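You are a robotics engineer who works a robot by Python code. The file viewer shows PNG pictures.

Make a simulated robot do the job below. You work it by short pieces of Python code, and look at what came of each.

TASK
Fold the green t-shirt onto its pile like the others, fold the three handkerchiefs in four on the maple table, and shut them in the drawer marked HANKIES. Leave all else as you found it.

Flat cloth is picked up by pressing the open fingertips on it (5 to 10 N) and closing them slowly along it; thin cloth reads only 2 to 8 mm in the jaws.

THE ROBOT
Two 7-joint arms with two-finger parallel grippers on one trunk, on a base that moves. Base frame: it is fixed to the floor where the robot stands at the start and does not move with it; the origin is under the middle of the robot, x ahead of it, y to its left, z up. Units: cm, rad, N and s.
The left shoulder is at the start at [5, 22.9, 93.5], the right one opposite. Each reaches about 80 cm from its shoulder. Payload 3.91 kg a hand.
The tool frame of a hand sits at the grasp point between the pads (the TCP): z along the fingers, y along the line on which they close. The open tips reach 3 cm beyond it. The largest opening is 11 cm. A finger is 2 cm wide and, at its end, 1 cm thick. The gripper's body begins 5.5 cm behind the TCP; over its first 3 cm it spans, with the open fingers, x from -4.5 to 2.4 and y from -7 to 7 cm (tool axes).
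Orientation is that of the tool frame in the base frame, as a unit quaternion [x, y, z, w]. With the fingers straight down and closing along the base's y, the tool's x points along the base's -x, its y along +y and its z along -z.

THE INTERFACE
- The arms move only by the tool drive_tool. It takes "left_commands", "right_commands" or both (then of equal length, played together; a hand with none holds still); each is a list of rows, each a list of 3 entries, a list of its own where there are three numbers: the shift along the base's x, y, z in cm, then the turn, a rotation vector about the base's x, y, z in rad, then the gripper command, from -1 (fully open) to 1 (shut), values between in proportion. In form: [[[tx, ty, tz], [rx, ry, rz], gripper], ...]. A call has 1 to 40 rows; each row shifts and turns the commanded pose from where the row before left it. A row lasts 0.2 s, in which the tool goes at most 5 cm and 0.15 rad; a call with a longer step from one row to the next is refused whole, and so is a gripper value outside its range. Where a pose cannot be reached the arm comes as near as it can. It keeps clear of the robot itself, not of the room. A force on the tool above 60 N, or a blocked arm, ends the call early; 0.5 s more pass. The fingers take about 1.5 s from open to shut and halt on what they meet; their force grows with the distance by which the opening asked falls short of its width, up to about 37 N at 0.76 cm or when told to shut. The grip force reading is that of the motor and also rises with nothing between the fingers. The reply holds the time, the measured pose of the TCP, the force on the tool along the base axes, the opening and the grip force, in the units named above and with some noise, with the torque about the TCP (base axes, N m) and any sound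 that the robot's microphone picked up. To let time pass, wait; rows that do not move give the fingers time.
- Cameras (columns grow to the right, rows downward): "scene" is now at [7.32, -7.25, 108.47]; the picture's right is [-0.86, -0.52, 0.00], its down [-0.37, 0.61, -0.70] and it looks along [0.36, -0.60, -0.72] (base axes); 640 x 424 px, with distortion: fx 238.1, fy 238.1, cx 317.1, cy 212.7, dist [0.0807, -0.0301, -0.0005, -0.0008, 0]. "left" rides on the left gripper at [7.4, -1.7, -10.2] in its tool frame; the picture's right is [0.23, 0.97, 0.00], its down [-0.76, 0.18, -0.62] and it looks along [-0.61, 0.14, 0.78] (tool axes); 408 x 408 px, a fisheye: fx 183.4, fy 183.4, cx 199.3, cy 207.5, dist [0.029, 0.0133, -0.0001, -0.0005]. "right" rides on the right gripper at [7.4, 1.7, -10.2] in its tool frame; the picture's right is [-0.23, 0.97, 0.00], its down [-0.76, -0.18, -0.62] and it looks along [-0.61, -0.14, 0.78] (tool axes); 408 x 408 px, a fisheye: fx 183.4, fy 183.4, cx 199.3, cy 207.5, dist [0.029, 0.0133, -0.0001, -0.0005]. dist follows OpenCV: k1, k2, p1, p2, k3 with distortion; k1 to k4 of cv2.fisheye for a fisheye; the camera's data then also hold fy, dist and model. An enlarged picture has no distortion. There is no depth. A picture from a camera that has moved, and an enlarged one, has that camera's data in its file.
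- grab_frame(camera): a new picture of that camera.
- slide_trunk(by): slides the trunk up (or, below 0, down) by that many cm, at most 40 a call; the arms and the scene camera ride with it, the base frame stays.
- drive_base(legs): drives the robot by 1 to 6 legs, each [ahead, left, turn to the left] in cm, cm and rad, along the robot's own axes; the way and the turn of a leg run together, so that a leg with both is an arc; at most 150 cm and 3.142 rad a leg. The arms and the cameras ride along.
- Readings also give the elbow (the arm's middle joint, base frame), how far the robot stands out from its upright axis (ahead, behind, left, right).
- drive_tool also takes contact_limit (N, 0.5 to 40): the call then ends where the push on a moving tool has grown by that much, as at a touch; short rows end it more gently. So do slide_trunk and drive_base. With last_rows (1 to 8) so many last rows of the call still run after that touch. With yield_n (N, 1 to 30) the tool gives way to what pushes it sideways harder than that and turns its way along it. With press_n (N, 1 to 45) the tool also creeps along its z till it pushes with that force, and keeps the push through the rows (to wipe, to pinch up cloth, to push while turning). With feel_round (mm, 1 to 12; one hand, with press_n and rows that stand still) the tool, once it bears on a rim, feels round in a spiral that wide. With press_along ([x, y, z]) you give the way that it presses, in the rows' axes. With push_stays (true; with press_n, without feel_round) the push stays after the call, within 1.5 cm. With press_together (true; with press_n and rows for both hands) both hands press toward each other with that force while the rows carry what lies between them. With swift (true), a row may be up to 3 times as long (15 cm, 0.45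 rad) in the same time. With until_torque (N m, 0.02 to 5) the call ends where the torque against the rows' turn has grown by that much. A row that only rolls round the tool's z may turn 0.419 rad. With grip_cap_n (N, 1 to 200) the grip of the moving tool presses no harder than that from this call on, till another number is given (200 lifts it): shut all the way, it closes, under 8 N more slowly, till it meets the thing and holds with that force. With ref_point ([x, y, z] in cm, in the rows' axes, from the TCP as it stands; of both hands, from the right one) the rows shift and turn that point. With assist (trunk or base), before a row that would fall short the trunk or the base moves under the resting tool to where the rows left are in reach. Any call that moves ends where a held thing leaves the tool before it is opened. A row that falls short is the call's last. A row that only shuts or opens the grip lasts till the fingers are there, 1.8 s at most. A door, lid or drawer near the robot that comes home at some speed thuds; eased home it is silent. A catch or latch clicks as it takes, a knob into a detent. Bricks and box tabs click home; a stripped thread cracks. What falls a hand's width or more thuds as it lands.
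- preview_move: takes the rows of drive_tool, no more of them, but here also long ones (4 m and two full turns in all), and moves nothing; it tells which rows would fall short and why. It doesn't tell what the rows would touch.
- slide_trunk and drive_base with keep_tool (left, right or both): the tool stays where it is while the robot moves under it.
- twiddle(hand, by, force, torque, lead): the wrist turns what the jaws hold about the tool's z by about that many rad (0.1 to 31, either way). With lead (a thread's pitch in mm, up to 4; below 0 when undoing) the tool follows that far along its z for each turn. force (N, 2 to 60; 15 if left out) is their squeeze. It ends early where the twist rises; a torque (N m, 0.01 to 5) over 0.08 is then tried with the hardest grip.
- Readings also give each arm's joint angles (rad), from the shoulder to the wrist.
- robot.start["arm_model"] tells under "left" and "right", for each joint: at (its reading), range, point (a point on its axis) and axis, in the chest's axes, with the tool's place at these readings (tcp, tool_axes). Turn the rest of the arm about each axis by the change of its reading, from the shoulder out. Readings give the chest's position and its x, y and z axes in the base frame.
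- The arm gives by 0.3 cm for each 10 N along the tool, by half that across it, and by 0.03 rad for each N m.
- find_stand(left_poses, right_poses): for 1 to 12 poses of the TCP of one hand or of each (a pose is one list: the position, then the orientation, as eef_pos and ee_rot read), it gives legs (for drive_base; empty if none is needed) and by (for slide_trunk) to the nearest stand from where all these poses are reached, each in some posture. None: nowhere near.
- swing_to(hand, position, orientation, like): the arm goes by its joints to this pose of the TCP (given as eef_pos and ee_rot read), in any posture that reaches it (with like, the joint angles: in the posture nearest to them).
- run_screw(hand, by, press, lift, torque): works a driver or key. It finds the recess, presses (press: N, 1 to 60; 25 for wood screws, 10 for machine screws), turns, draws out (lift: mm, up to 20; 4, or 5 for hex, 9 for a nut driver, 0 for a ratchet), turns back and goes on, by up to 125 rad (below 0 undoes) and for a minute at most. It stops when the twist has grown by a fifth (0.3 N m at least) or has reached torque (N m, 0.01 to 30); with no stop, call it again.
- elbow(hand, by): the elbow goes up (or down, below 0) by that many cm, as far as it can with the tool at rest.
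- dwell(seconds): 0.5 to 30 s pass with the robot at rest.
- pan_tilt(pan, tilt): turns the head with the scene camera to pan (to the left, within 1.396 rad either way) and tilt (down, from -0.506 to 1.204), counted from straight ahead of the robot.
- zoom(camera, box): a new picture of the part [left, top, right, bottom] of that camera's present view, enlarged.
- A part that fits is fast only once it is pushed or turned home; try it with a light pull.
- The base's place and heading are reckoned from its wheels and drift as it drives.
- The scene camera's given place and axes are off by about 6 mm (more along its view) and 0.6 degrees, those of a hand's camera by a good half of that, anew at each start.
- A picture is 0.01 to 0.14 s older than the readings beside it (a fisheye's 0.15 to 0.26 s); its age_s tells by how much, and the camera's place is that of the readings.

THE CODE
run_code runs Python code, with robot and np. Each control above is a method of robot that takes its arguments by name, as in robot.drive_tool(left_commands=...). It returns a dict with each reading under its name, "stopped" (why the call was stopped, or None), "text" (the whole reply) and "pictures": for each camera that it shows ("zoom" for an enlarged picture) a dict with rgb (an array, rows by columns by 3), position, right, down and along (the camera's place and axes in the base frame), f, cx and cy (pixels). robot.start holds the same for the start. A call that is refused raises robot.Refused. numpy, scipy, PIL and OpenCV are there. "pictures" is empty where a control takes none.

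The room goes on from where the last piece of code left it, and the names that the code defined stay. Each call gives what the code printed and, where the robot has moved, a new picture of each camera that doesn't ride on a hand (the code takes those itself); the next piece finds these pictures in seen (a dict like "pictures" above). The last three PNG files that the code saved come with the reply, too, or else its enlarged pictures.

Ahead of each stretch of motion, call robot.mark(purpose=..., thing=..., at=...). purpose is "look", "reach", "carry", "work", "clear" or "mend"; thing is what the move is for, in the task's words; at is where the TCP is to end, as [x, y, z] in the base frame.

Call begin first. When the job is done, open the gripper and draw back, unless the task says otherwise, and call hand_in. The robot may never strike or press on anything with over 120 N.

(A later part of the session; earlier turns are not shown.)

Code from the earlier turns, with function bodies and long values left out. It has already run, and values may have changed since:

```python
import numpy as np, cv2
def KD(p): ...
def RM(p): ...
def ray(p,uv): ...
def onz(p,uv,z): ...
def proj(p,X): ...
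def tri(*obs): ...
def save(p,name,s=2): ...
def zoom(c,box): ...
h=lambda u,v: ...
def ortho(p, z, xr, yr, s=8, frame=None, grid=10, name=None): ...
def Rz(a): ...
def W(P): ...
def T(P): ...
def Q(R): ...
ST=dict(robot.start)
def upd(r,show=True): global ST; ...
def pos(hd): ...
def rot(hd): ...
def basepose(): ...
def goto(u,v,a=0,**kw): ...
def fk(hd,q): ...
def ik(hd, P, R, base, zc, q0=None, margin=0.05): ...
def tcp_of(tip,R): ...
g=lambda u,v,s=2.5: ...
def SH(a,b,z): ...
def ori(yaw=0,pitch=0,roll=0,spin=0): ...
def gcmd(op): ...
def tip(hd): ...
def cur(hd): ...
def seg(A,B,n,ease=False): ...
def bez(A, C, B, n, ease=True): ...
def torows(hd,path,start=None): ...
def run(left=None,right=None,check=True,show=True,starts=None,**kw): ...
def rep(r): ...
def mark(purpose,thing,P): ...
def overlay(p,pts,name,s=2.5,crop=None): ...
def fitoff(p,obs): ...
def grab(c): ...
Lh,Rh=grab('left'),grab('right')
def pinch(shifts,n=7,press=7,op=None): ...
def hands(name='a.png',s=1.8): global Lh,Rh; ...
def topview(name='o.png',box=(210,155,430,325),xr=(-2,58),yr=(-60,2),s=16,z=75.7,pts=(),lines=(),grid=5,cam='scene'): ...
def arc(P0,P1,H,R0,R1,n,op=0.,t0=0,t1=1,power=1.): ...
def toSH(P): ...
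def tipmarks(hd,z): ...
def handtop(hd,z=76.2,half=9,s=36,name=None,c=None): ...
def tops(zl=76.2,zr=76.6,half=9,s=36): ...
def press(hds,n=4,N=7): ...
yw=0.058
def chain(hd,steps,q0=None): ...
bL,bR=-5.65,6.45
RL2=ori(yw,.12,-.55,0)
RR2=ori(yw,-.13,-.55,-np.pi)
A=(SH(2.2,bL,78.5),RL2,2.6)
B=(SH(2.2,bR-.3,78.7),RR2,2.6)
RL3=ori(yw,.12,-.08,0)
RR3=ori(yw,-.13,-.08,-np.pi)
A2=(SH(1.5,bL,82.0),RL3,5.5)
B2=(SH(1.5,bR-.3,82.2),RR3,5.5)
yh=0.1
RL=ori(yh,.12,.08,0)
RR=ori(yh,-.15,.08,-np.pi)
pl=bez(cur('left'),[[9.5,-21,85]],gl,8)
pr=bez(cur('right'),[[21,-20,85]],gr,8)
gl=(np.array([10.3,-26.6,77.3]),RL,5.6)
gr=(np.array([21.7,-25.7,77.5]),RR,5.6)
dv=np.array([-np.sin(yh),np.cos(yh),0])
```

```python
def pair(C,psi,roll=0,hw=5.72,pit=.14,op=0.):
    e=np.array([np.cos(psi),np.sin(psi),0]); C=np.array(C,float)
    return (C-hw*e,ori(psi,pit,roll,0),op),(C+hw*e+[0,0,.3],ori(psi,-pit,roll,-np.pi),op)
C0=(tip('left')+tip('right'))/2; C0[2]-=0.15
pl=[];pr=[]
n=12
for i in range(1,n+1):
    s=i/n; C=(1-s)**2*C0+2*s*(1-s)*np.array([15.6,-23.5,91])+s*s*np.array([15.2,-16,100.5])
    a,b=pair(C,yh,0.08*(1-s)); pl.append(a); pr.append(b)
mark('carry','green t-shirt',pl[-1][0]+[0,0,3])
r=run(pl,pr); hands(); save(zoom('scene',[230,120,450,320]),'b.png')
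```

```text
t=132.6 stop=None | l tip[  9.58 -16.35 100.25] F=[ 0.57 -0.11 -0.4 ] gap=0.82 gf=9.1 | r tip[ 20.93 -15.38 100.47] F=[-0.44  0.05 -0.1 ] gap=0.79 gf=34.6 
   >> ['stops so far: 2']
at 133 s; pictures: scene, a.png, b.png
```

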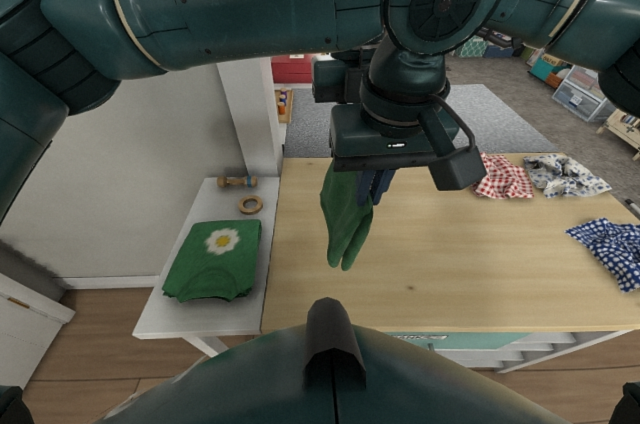

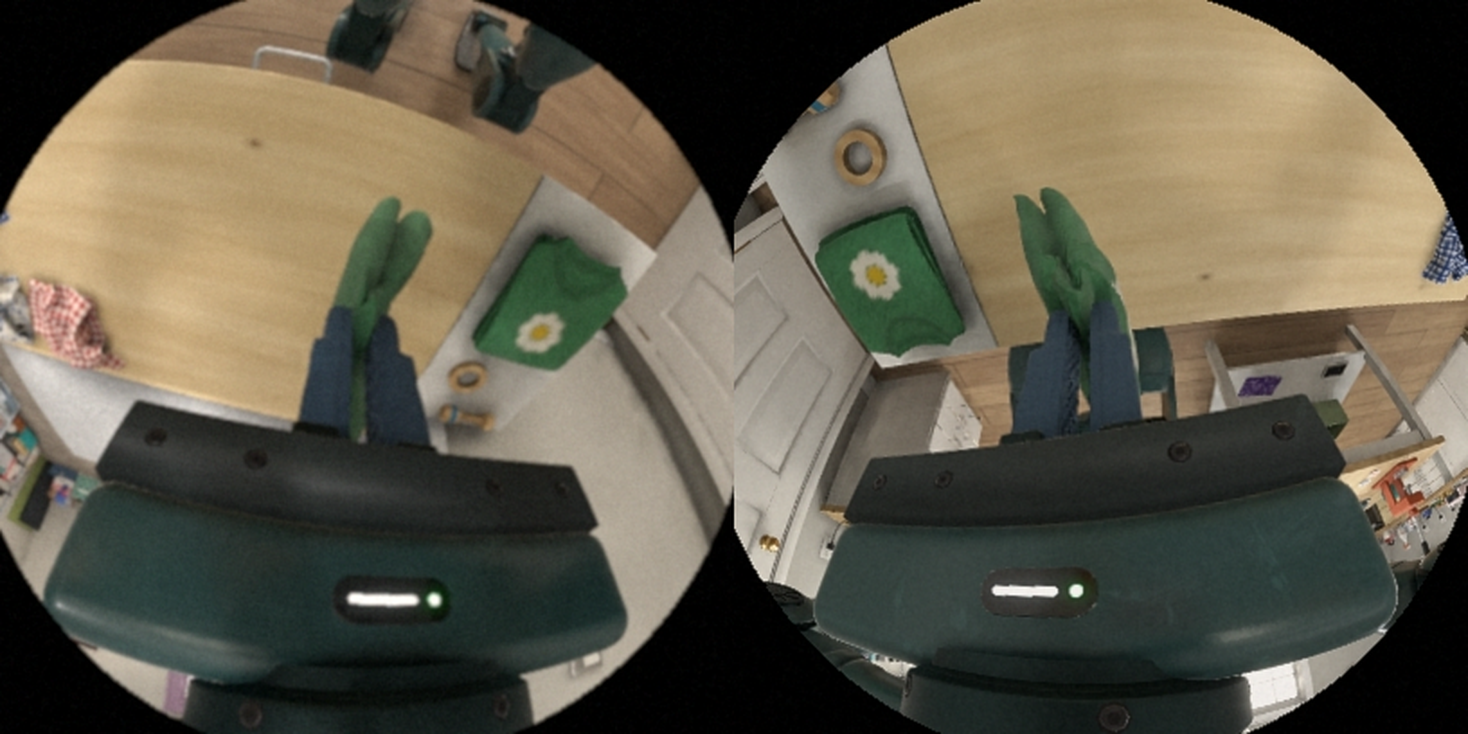

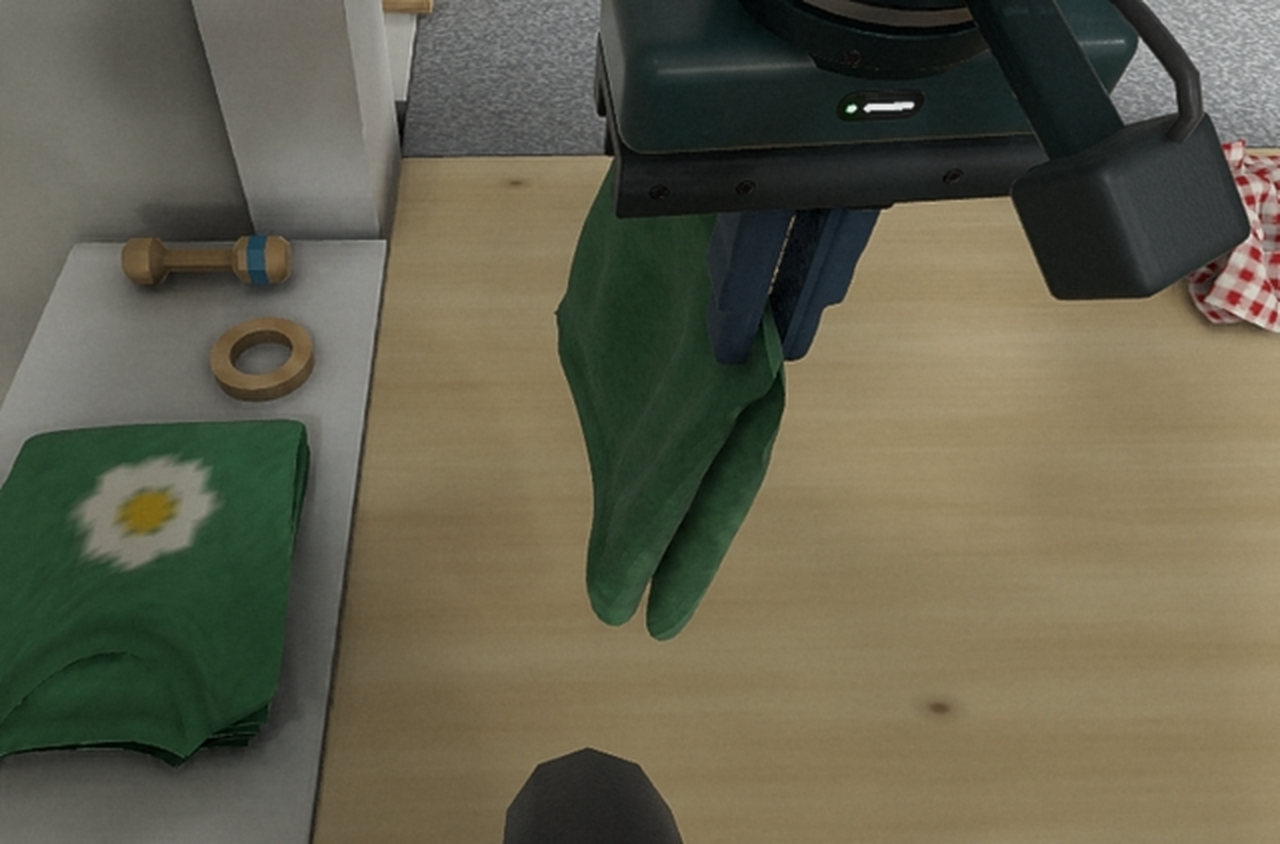

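```python
Zq=zoom('scene',[150,205,280,315]); save(Zq,'a.png')
def yellow(p,near=None):
    im=p['rgb'].astype(float); m=(im[...,0]>120)&(im[...,2]<0.5*im[...,0])&(im[...,1]>0.7*im[...,0])
    n,l,st,ce=cv2.connectedComponentsWithStats(m.astype(np.uint8)); 
    i=min(range(1,n),key=lambda k:np.hypot(*(ce[k]-near))+(1000 if st[k,4]<8 else 0)); return ce[i]
Y=W([17,10.5,79.2]); ob=[(p,yellow(p,proj(p,Y)[0])) for p in(Zq,Lh,Rh)]
print([o[1] for o in ob]); X,e=tri(*ob); print(T(X),e); print(T(tri(ob[1],ob[2])[0]),T(tri(ob[0],ob[1])[0]),T(tri(ob[0],ob[2])[0]))
ortho(Zq,79.2,(-2,34),(-4,26),24,frame=W,name='b.png',grid=2);
```

```text
[array([346.36, 137.38]), array([299.84, 184.47]), array([ 78.55, 152.86])]
[16.77 10.37 79.58] [0.2, 0.23, 0.17]
[16.83 10.   79.93] [17.24 10.91 78.91] [16.66 10.45 79.44]
at 135 s; pictures: a.png, b.png
```

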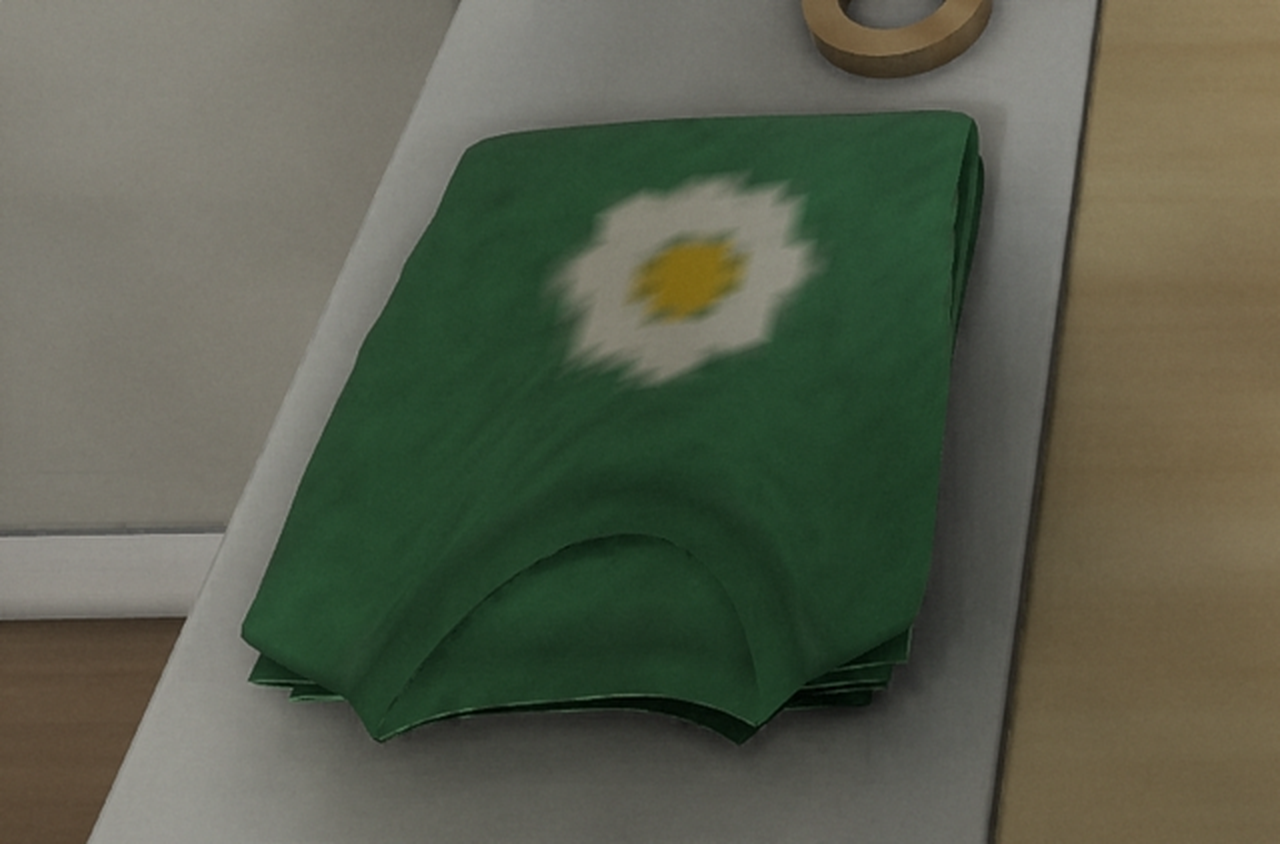

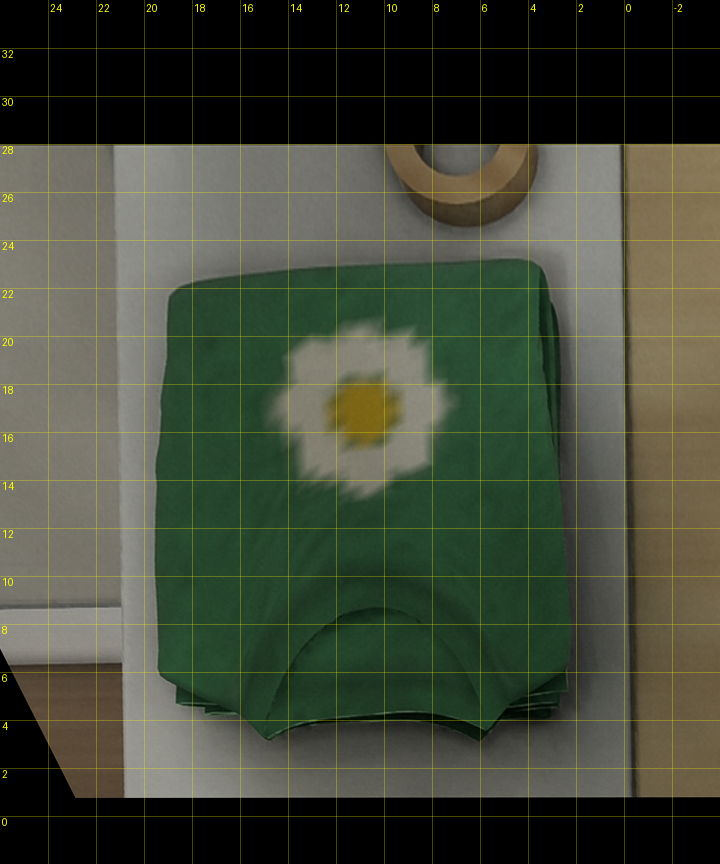

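```python
psiP=-np.pi/2+0.04
C0=(tip('left')+tip('right'))/2; C0[2]-=0.15; C1=np.array([9.5,-10.3,100.5])
pl=[];pr=[]; n=16
for i in range(1,n+1):
    s=i/n; s=0.6*s+0.4*(3*s*s-2*s**3)
    a,b=pair(C0*(1-s)+C1*s,yh*(1-s)+psiP*s); pl.append(a); pr.append(b)
mark('carry','green t-shirt, to its pile',[7,16.5,103.5])
r=run(pl,pr); print(ST['left_joint angles'],ST['right_joint angles'])
r=goto(-28.5,10.6)
hands(); save(zoom('scene',[220,100,440,330]),'b.png')
```

```text
t=139.1 stop=None | l tip[  9.25  -4.57 100.46] F=[ 0.44 -0.05 -0.3 ] gap=0.79 gf=7.6 | r tip[  9.76 -16.04 100.85] F=[0.39 0.68 0.  ] gap=0.73 gf=33.5 
   >> ['stops so far: 2']
[1.665, 0.538, -1.227, 2.049, 1.831, -1.74, 0.033] [2.068, 0.576, -1.663, 2.023, -1.098, 1.421, 2.951]
t=141.6 stop=None | l tip[  5.72  16.22 100.45] F=[ 0.54 -0.02 -0.3 ] gap=0.79 gf=7.3 | r tip[  6.3    4.77 100.85] F=[ 0.1   0.89 -0.4 ] gap=0.73 gf=33.8 
   >> ['stops so far: 2']
base (array([-28.61,  10.22]), 0.0050000000000000044) [41.0, 30.0, 43.0, 44.0]
at 142 s; pictures: scene, a.png, b.png
```

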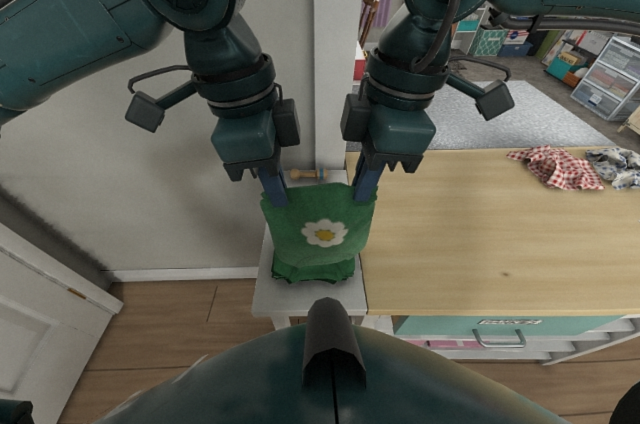

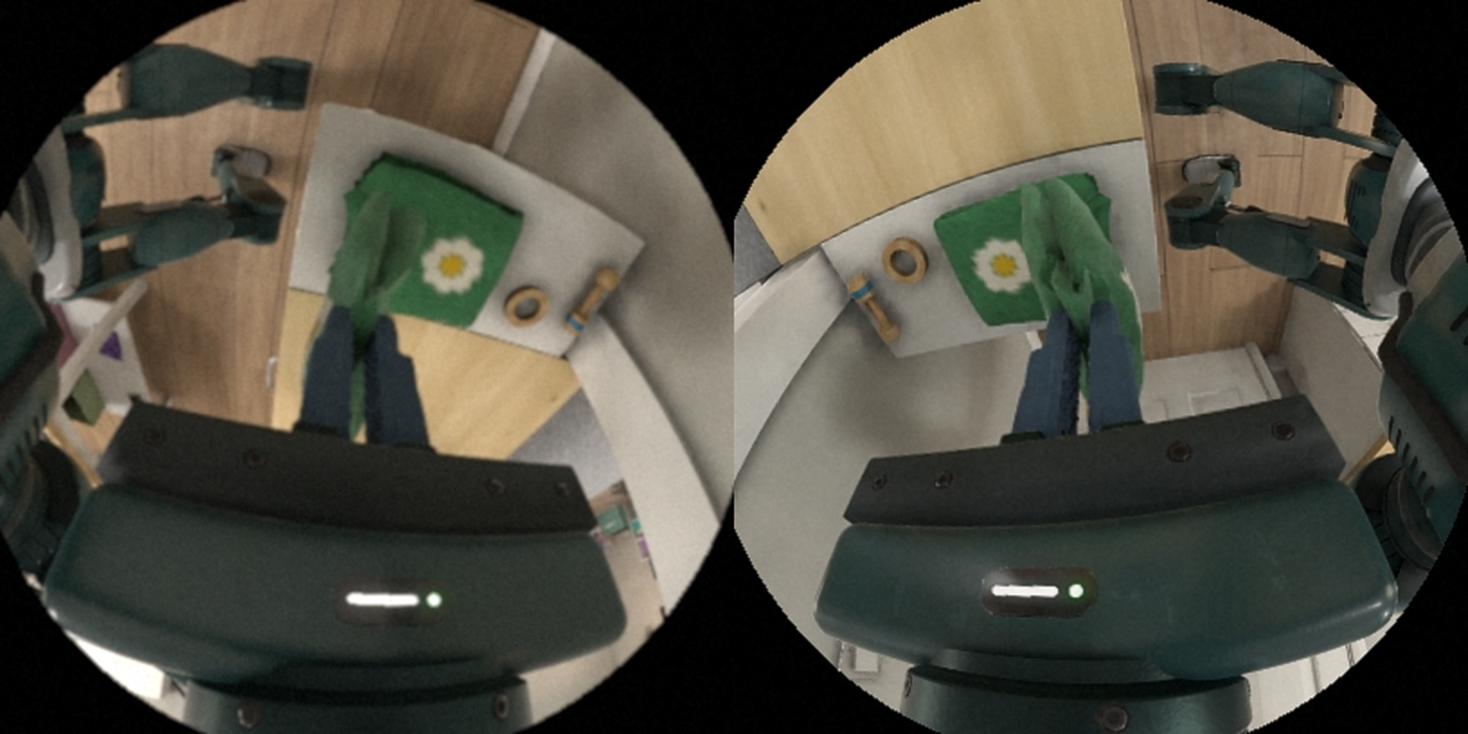

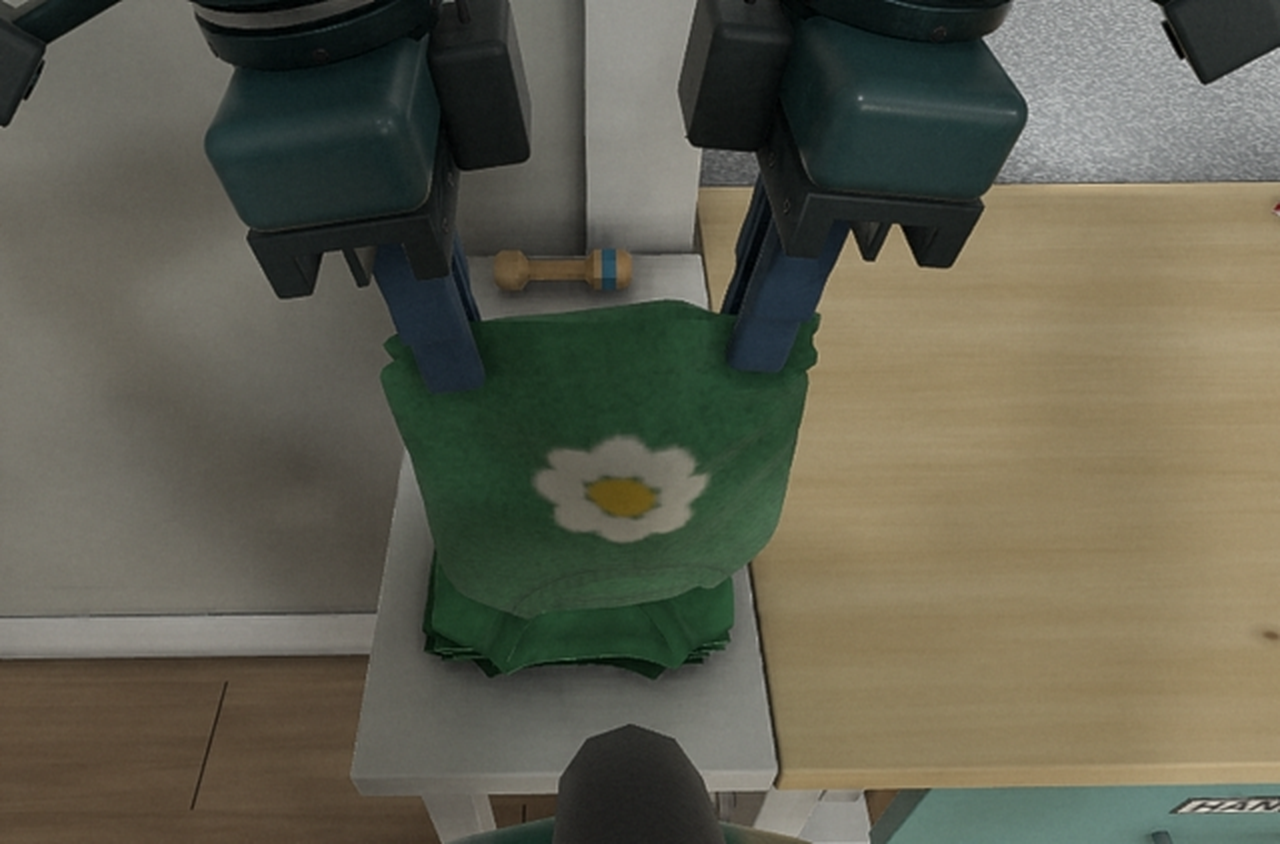

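```python
ob=[(p,yellow(p,proj(p,Y)[0])) for p in(Lh,Rh)]; X,e=tri(*ob); print(T(X),e,[T(onz(p,uv,79.4)) for p,uv in ob])
Z=zoom('scene',[220,100,440,330])
print(T(onz(Z,[h(510,671),h(664,671),h(431,630),h(733,620)],78.9)))
print('flower of packet', T(onz(Z,h(621,497),96)), 'grips', T(onz(Z,[h(456,392),h(757,372)],100.6)))
C0=(tip('left')+tip('right'))/2; C0[2]-=0.15
def ppath(keys,psi):
    pl=[];pr=[]
    for (C,ro),(C2,ro2),n in zip(keys[:-1],keys[1:],[k for k in NN]):
        for i in range(1,n+1):
            s=i/n; a,b=pair(np.array(C)*(1-s)+np.array(C2)*s,psi,ro*(1-s)+ro2*s); pl.append(a);pr.append(b)
    return pl,pr
vP=10.9
NN=[4,4,8,12]
pl,pr=ppath([(C0,0),([-1,vP-.6,99.5],-.25),([-2,vP-.8,94.5],-.35),([9.3,vP-.4,92.5],-.35),([19.5,vP,81.8],-.55)],psiP)
print(robot.preview_move(left_commands=torows('left',pl),right_commands=torows('right',pr))['text'])
```

```text
[16.54 11.77 78.37] [0.02, 0.02] [array([[16.14, 12.18, 79.4 ]]), array([[16.22, 11.29, 79.4 ]])]
[[ 3.59 14.99 78.9 ]
 [ 3.64  6.69 78.9 ]
 [ 6.   19.56 78.9 ]
 [ 6.7   2.67 78.9 ]]
flower of packet [[ 2.74  9.42 96.  ]] grips [[  4.01  15.43 100.6 ]
 [  5.06   4.5  100.6 ]]
every row is in reach
at 142 s; pictures: scene, 290_zoom.png
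```

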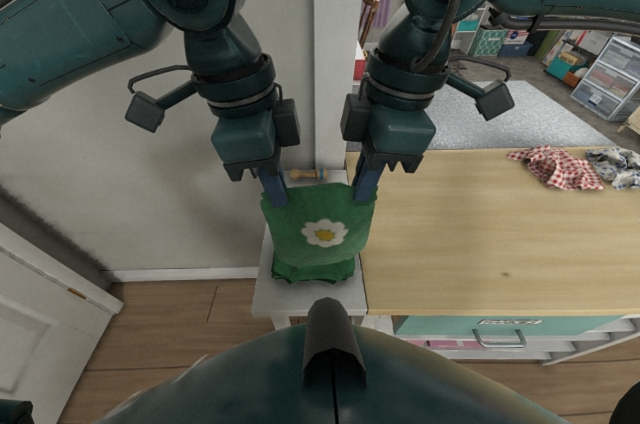

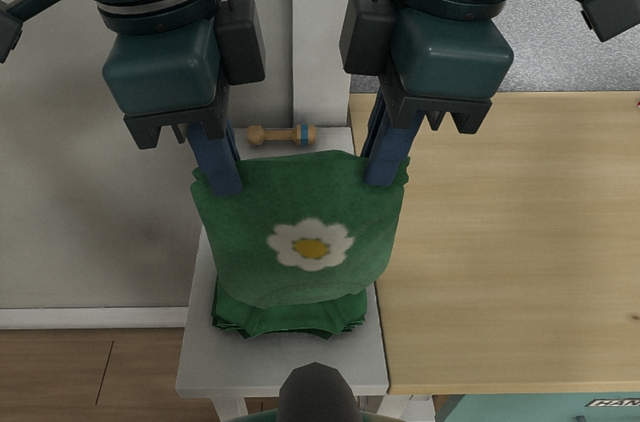

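```python
vP=11.9
NN=[4,4,9]
pl,pr=ppath([(C0,0),([-1,vP-.6,99.5],-.25),([-2,vP-.8,94.5],-.35),([9.0,vP-.4,92.7],-.35)],psiP)
mark('carry','green t-shirt, onto its pile',[21,17.5,84.5])
r=run(pl,pr); hands(); save(zoom('scene',[230,140,410,330]),'b.png')
```

```text
t=145.9 stop=None | l tip[ 8.78 17.26 92.72] F=[ 0.   0.  -0.3] gap=0.76 gf=7.4 | r tip[ 9.21  5.8  92.94] F=[-0.81  0.77  0.8 ] gap=0.73 gf=33.4 
   >> ['stops so far: 2']
at 146 s; pictures: scene, a.png, b.png
```

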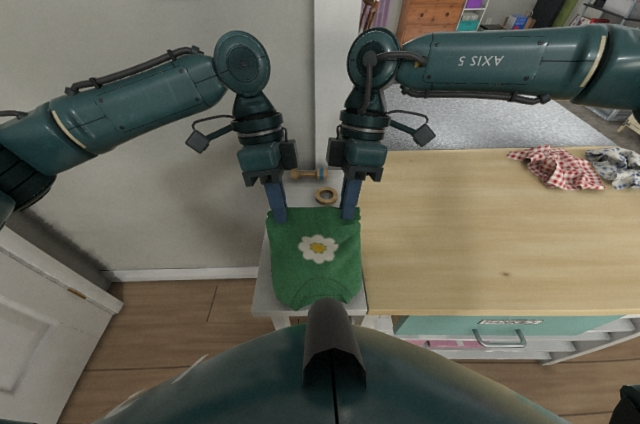

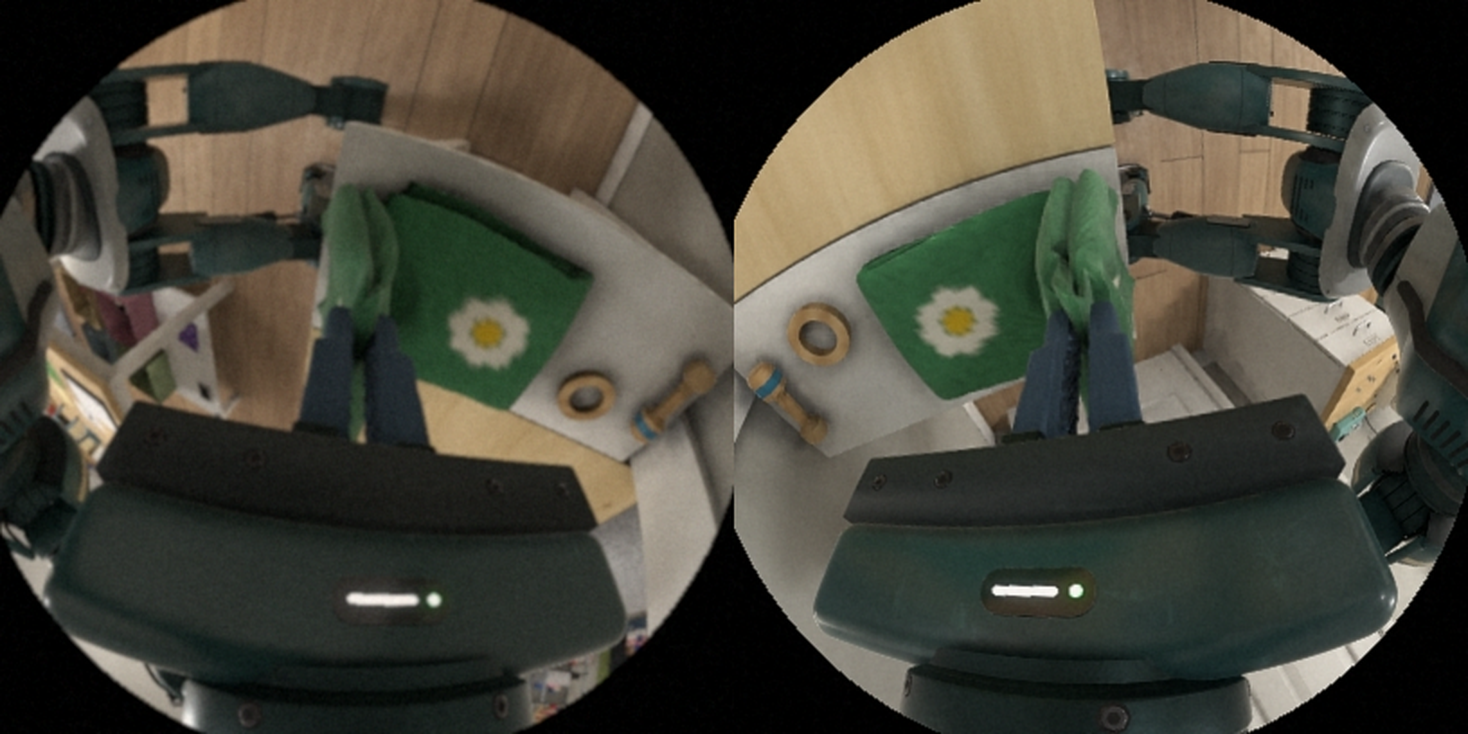

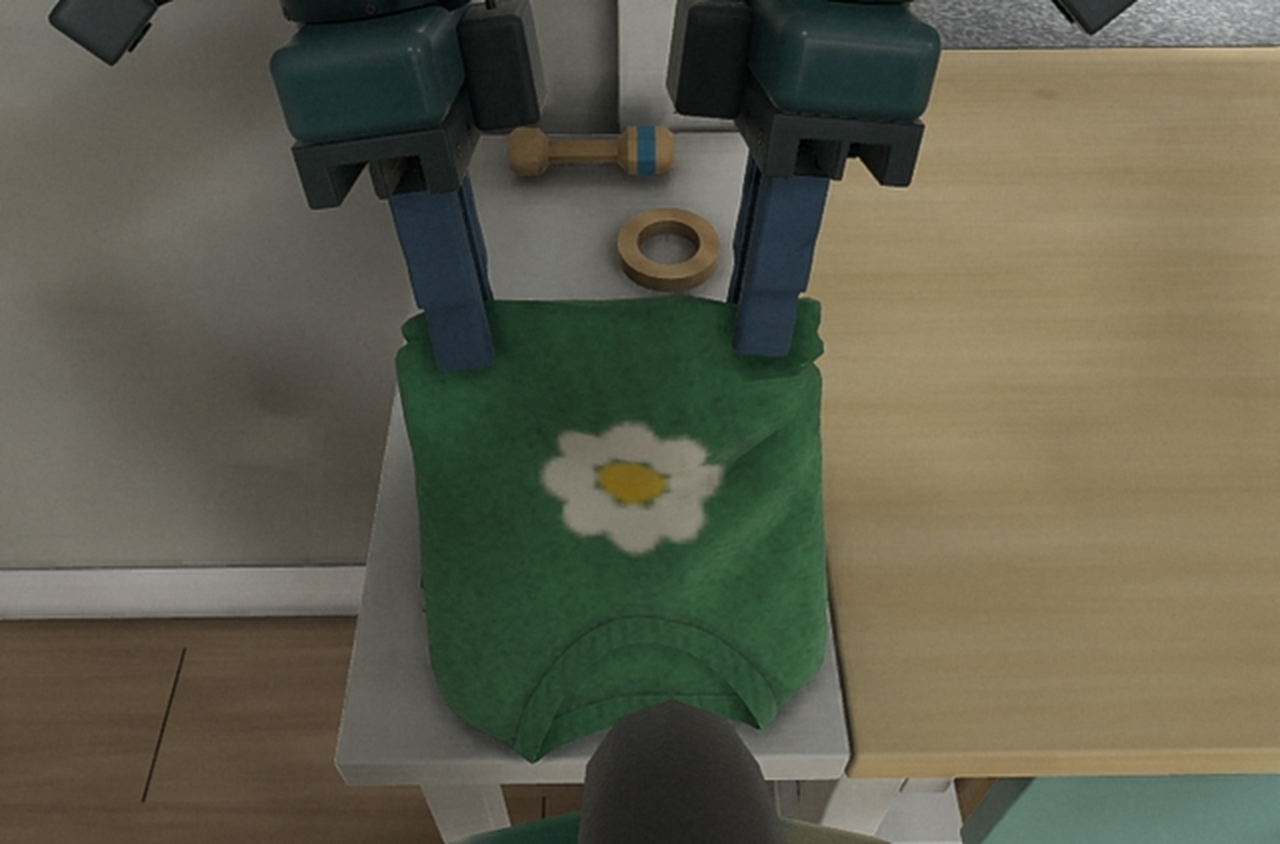

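```python
C0=(tip('left')+tip('right'))/2; C0[2]-=0.15
NN=[6,6]
pl,pr=ppath([(C0,-.35),([14.8,12.5,87.5],-.45),([19.0,12.2,81.9],-.55)],psiP-0.02)
r=run(pl,pr); hands(); save(zoom('scene',[250,180,390,310]),'b.png')
Z=topview(z=81,box=(240,170,400,320),xr=(-4,32),yr=(-4,26),s=24,grid=2)
```

```text
t=149.4 stop=None | l tip[18.85 17.87 81.88] F=[-0.03  0.09 -0.1 ] gap=0.79 gf=7.1 | r tip[19.08  6.49 82.24] F=[-1.17  1.17  1.6 ] gap=0.73 gf=32.5 
   >> ['stops so far: 2']
at 149 s; pictures: scene, a.png, b.png, o.png
```

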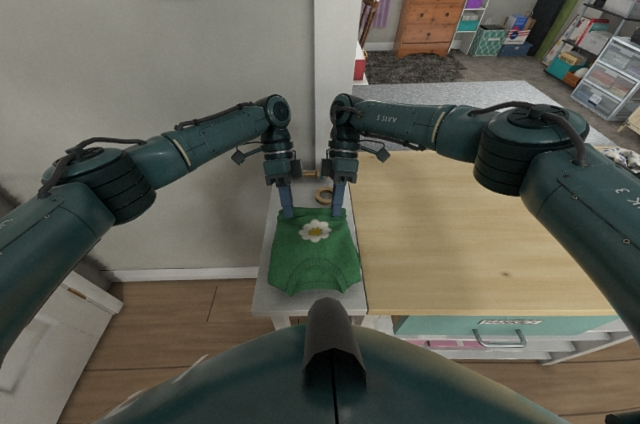

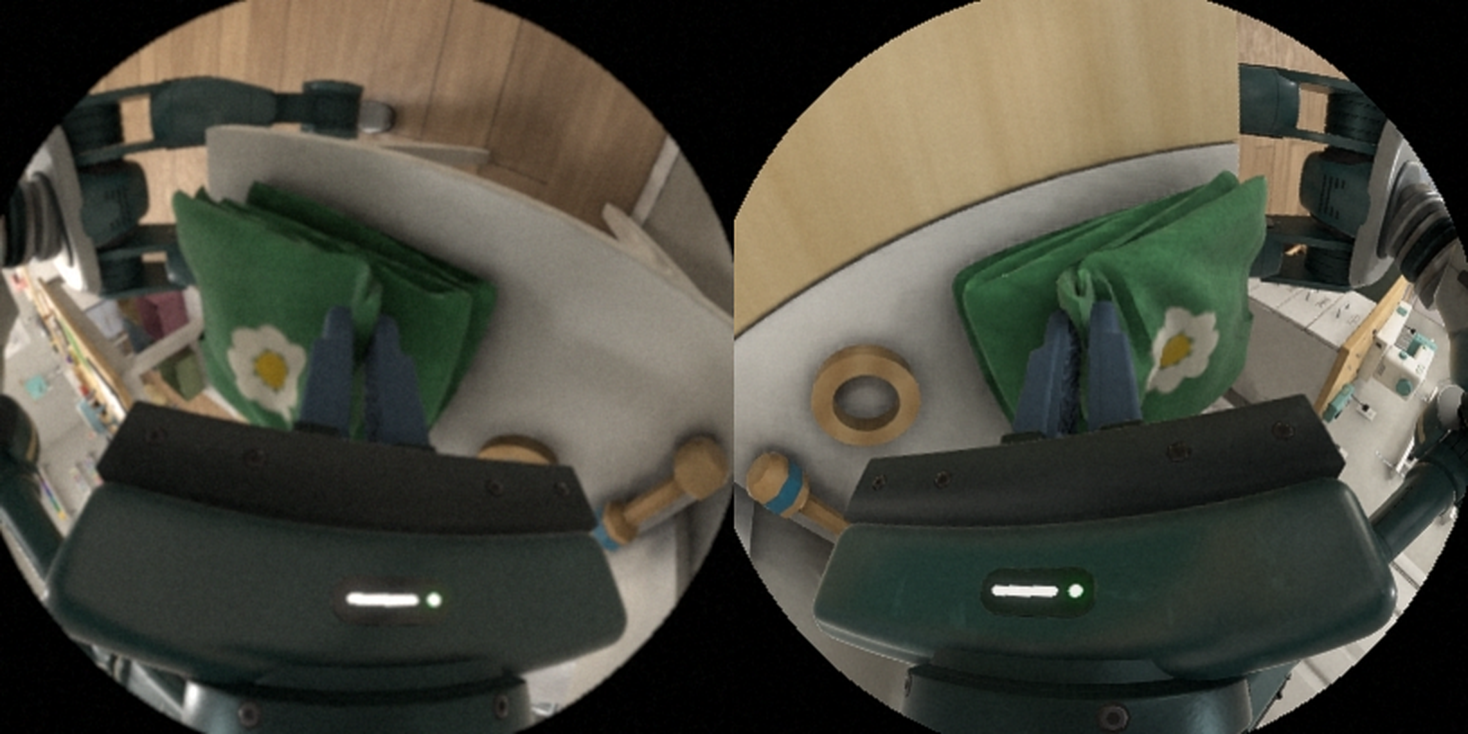

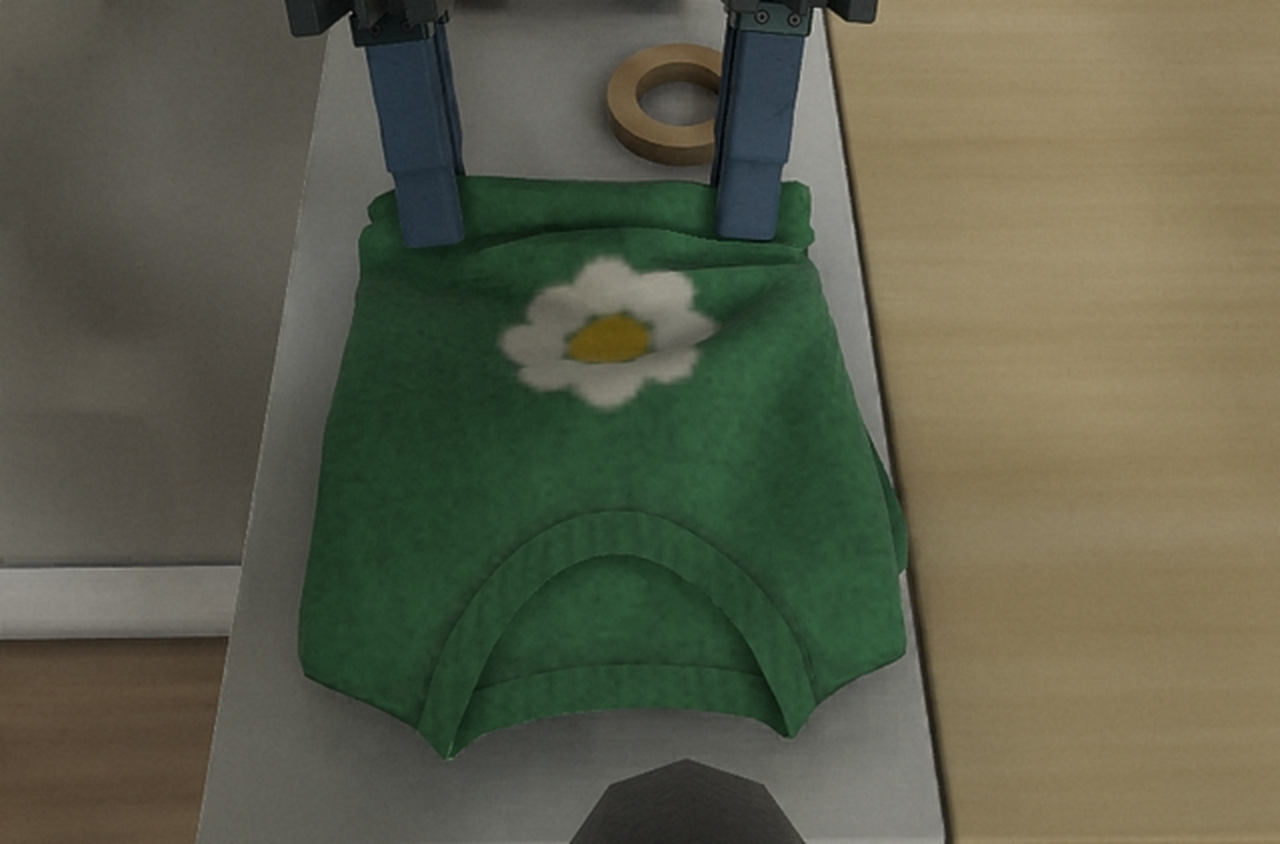

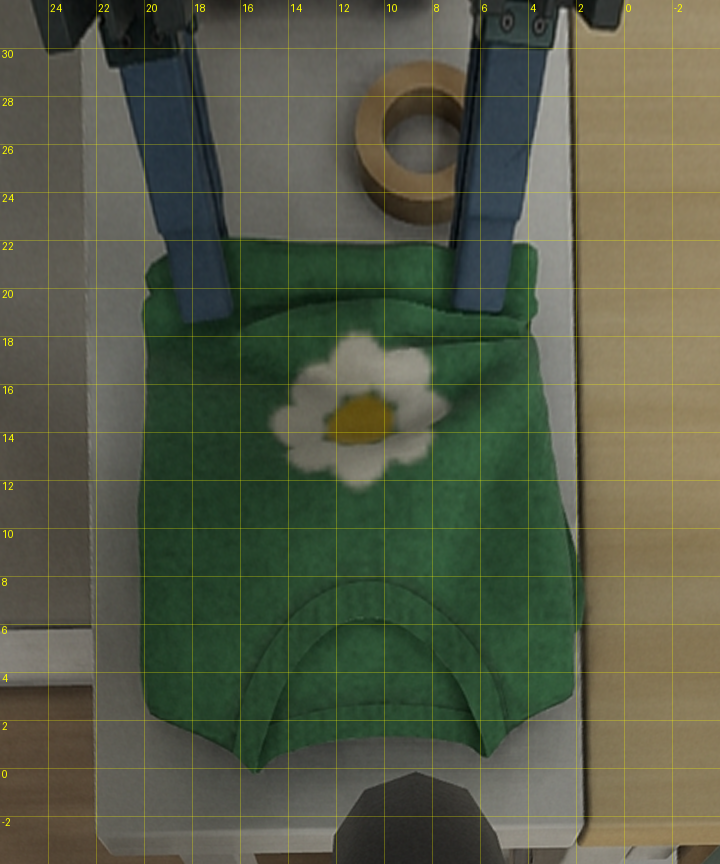

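```python
C0=(tip('left')+tip('right'))/2; C0[2]-=0.15
NN=[5]
pl,pr=ppath([(C0,-.55),([21.4,12.1,81.6],-.62)],psiP-0.02)
mark('carry','green t-shirt, onto its pile',[23,17.8,84])
r=run(pl,pr)
Z=topview(z=81,box=(240,170,400,320),xr=(-4,32),yr=(-4,26),s=24,grid=2); hands()
```

```text
t=151.0 stop=None | l tip[21.28 17.77 81.6 ] F=[ 0.06  0.13 -0.1 ] gap=0.79 gf=8.0 | r tip[21.53  6.46 81.96] F=[-0.97  0.61  2.1 ] gap=0.73 gf=32.7 
   >> ['stops so far: 2']
at 152 s; pictures: scene, o.png, a.png
```

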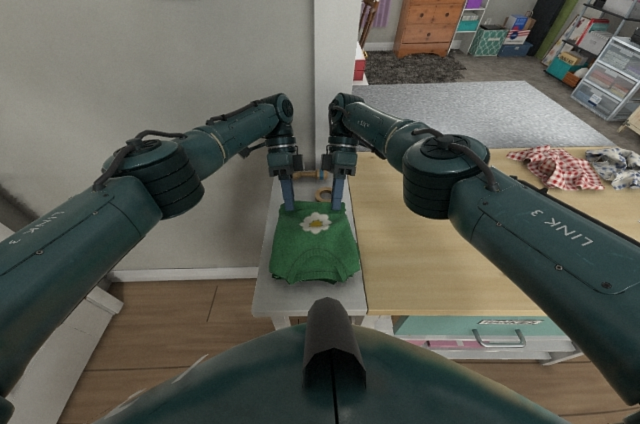

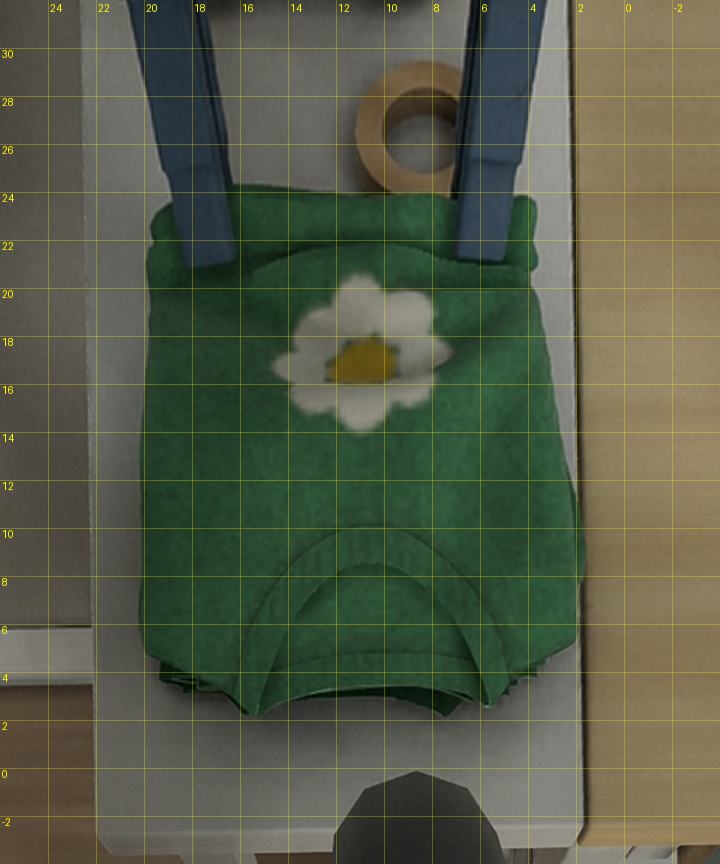

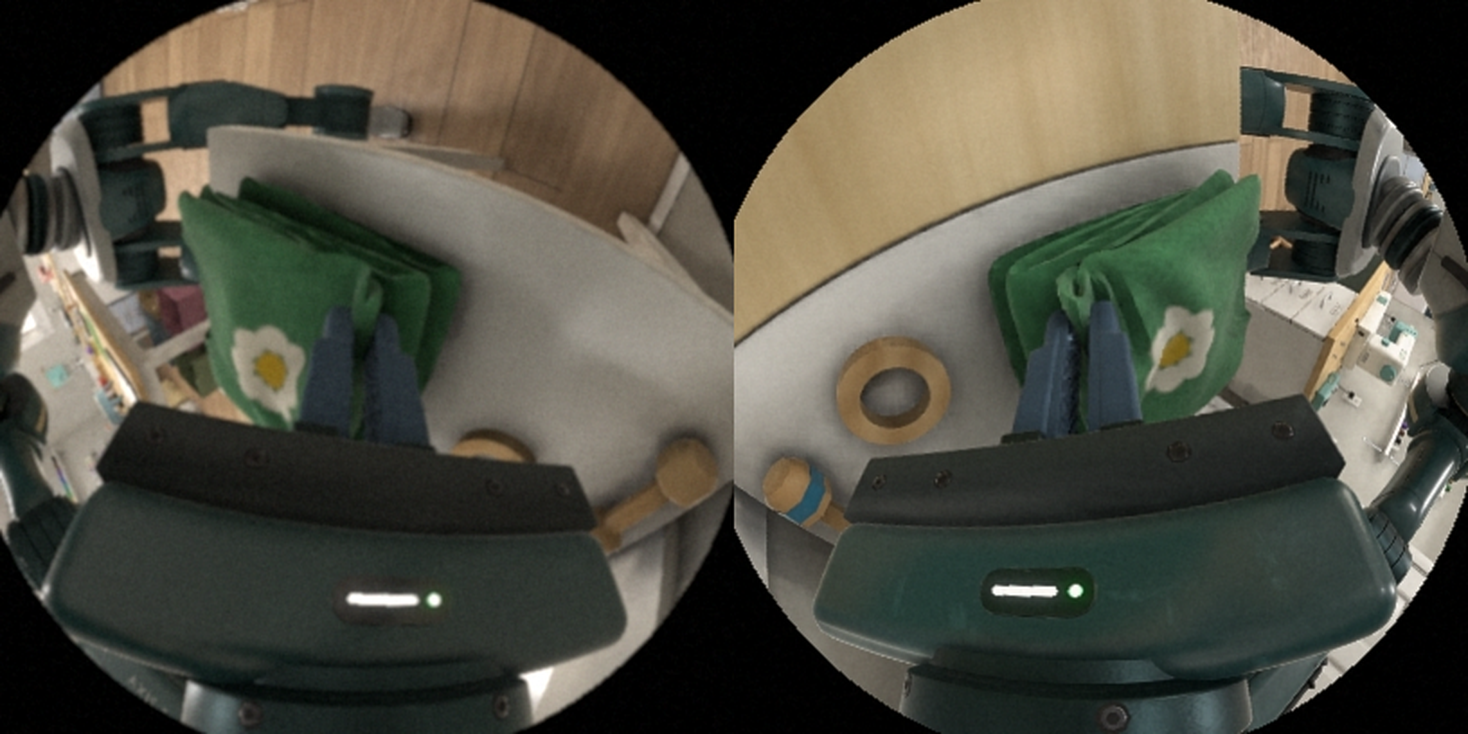

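```python
psi=psiP-0.02
A=pair([21.8,12.1,81.8],psi,-.6,op=3.4); B=pair([24.6,12.1,84.0],psi,-.42,op=3.6); C=pair([24,12.1,90],psi,-.2,op=3.6,hw=7)
pl=seg(cur('left'),A[0],4)+seg(A[0],B[0],3)+seg(B[0],C[0],3); pr=seg(cur('right'),A[1],4)+seg(A[1],B[1],3)+seg(B[1],C[1],3)
DL=(np.array([10,34,94.]),ori(0,0.1,0,-np.pi/2+.4),3.6); DR=(np.array([10,-13,94.]),ori(0,0.1,0,-3*np.pi/2+1.0),3.6)
pl+=seg(C[0],DL,9,True); pr+=seg(C[1],DR,9,True)
mark('clear','green t-shirt',DL[0]+[0,0,3])
r=run(pl,pr); hands(); save(zoom('scene',[250,180,390,310]),'b.png')
Z=topview(z=81,box=(240,170,400,320),xr=(-4,32),yr=(-4,26),s=24,grid=2)
```

```text
t=156.3 stop=None | l tip[10.02 34.03 94.04] F=[ 0.48 -0.14 -0.3 ] gap=3.46 gf=0.1 | r tip[  9.98 -13.07  93.93] F=[ 0.44  0.27 -0.1 ] gap=3.73 gf=0.0 
   >> ['stops so far: 2']
at 156 s; pictures: scene, a.png, b.png, o.png
```

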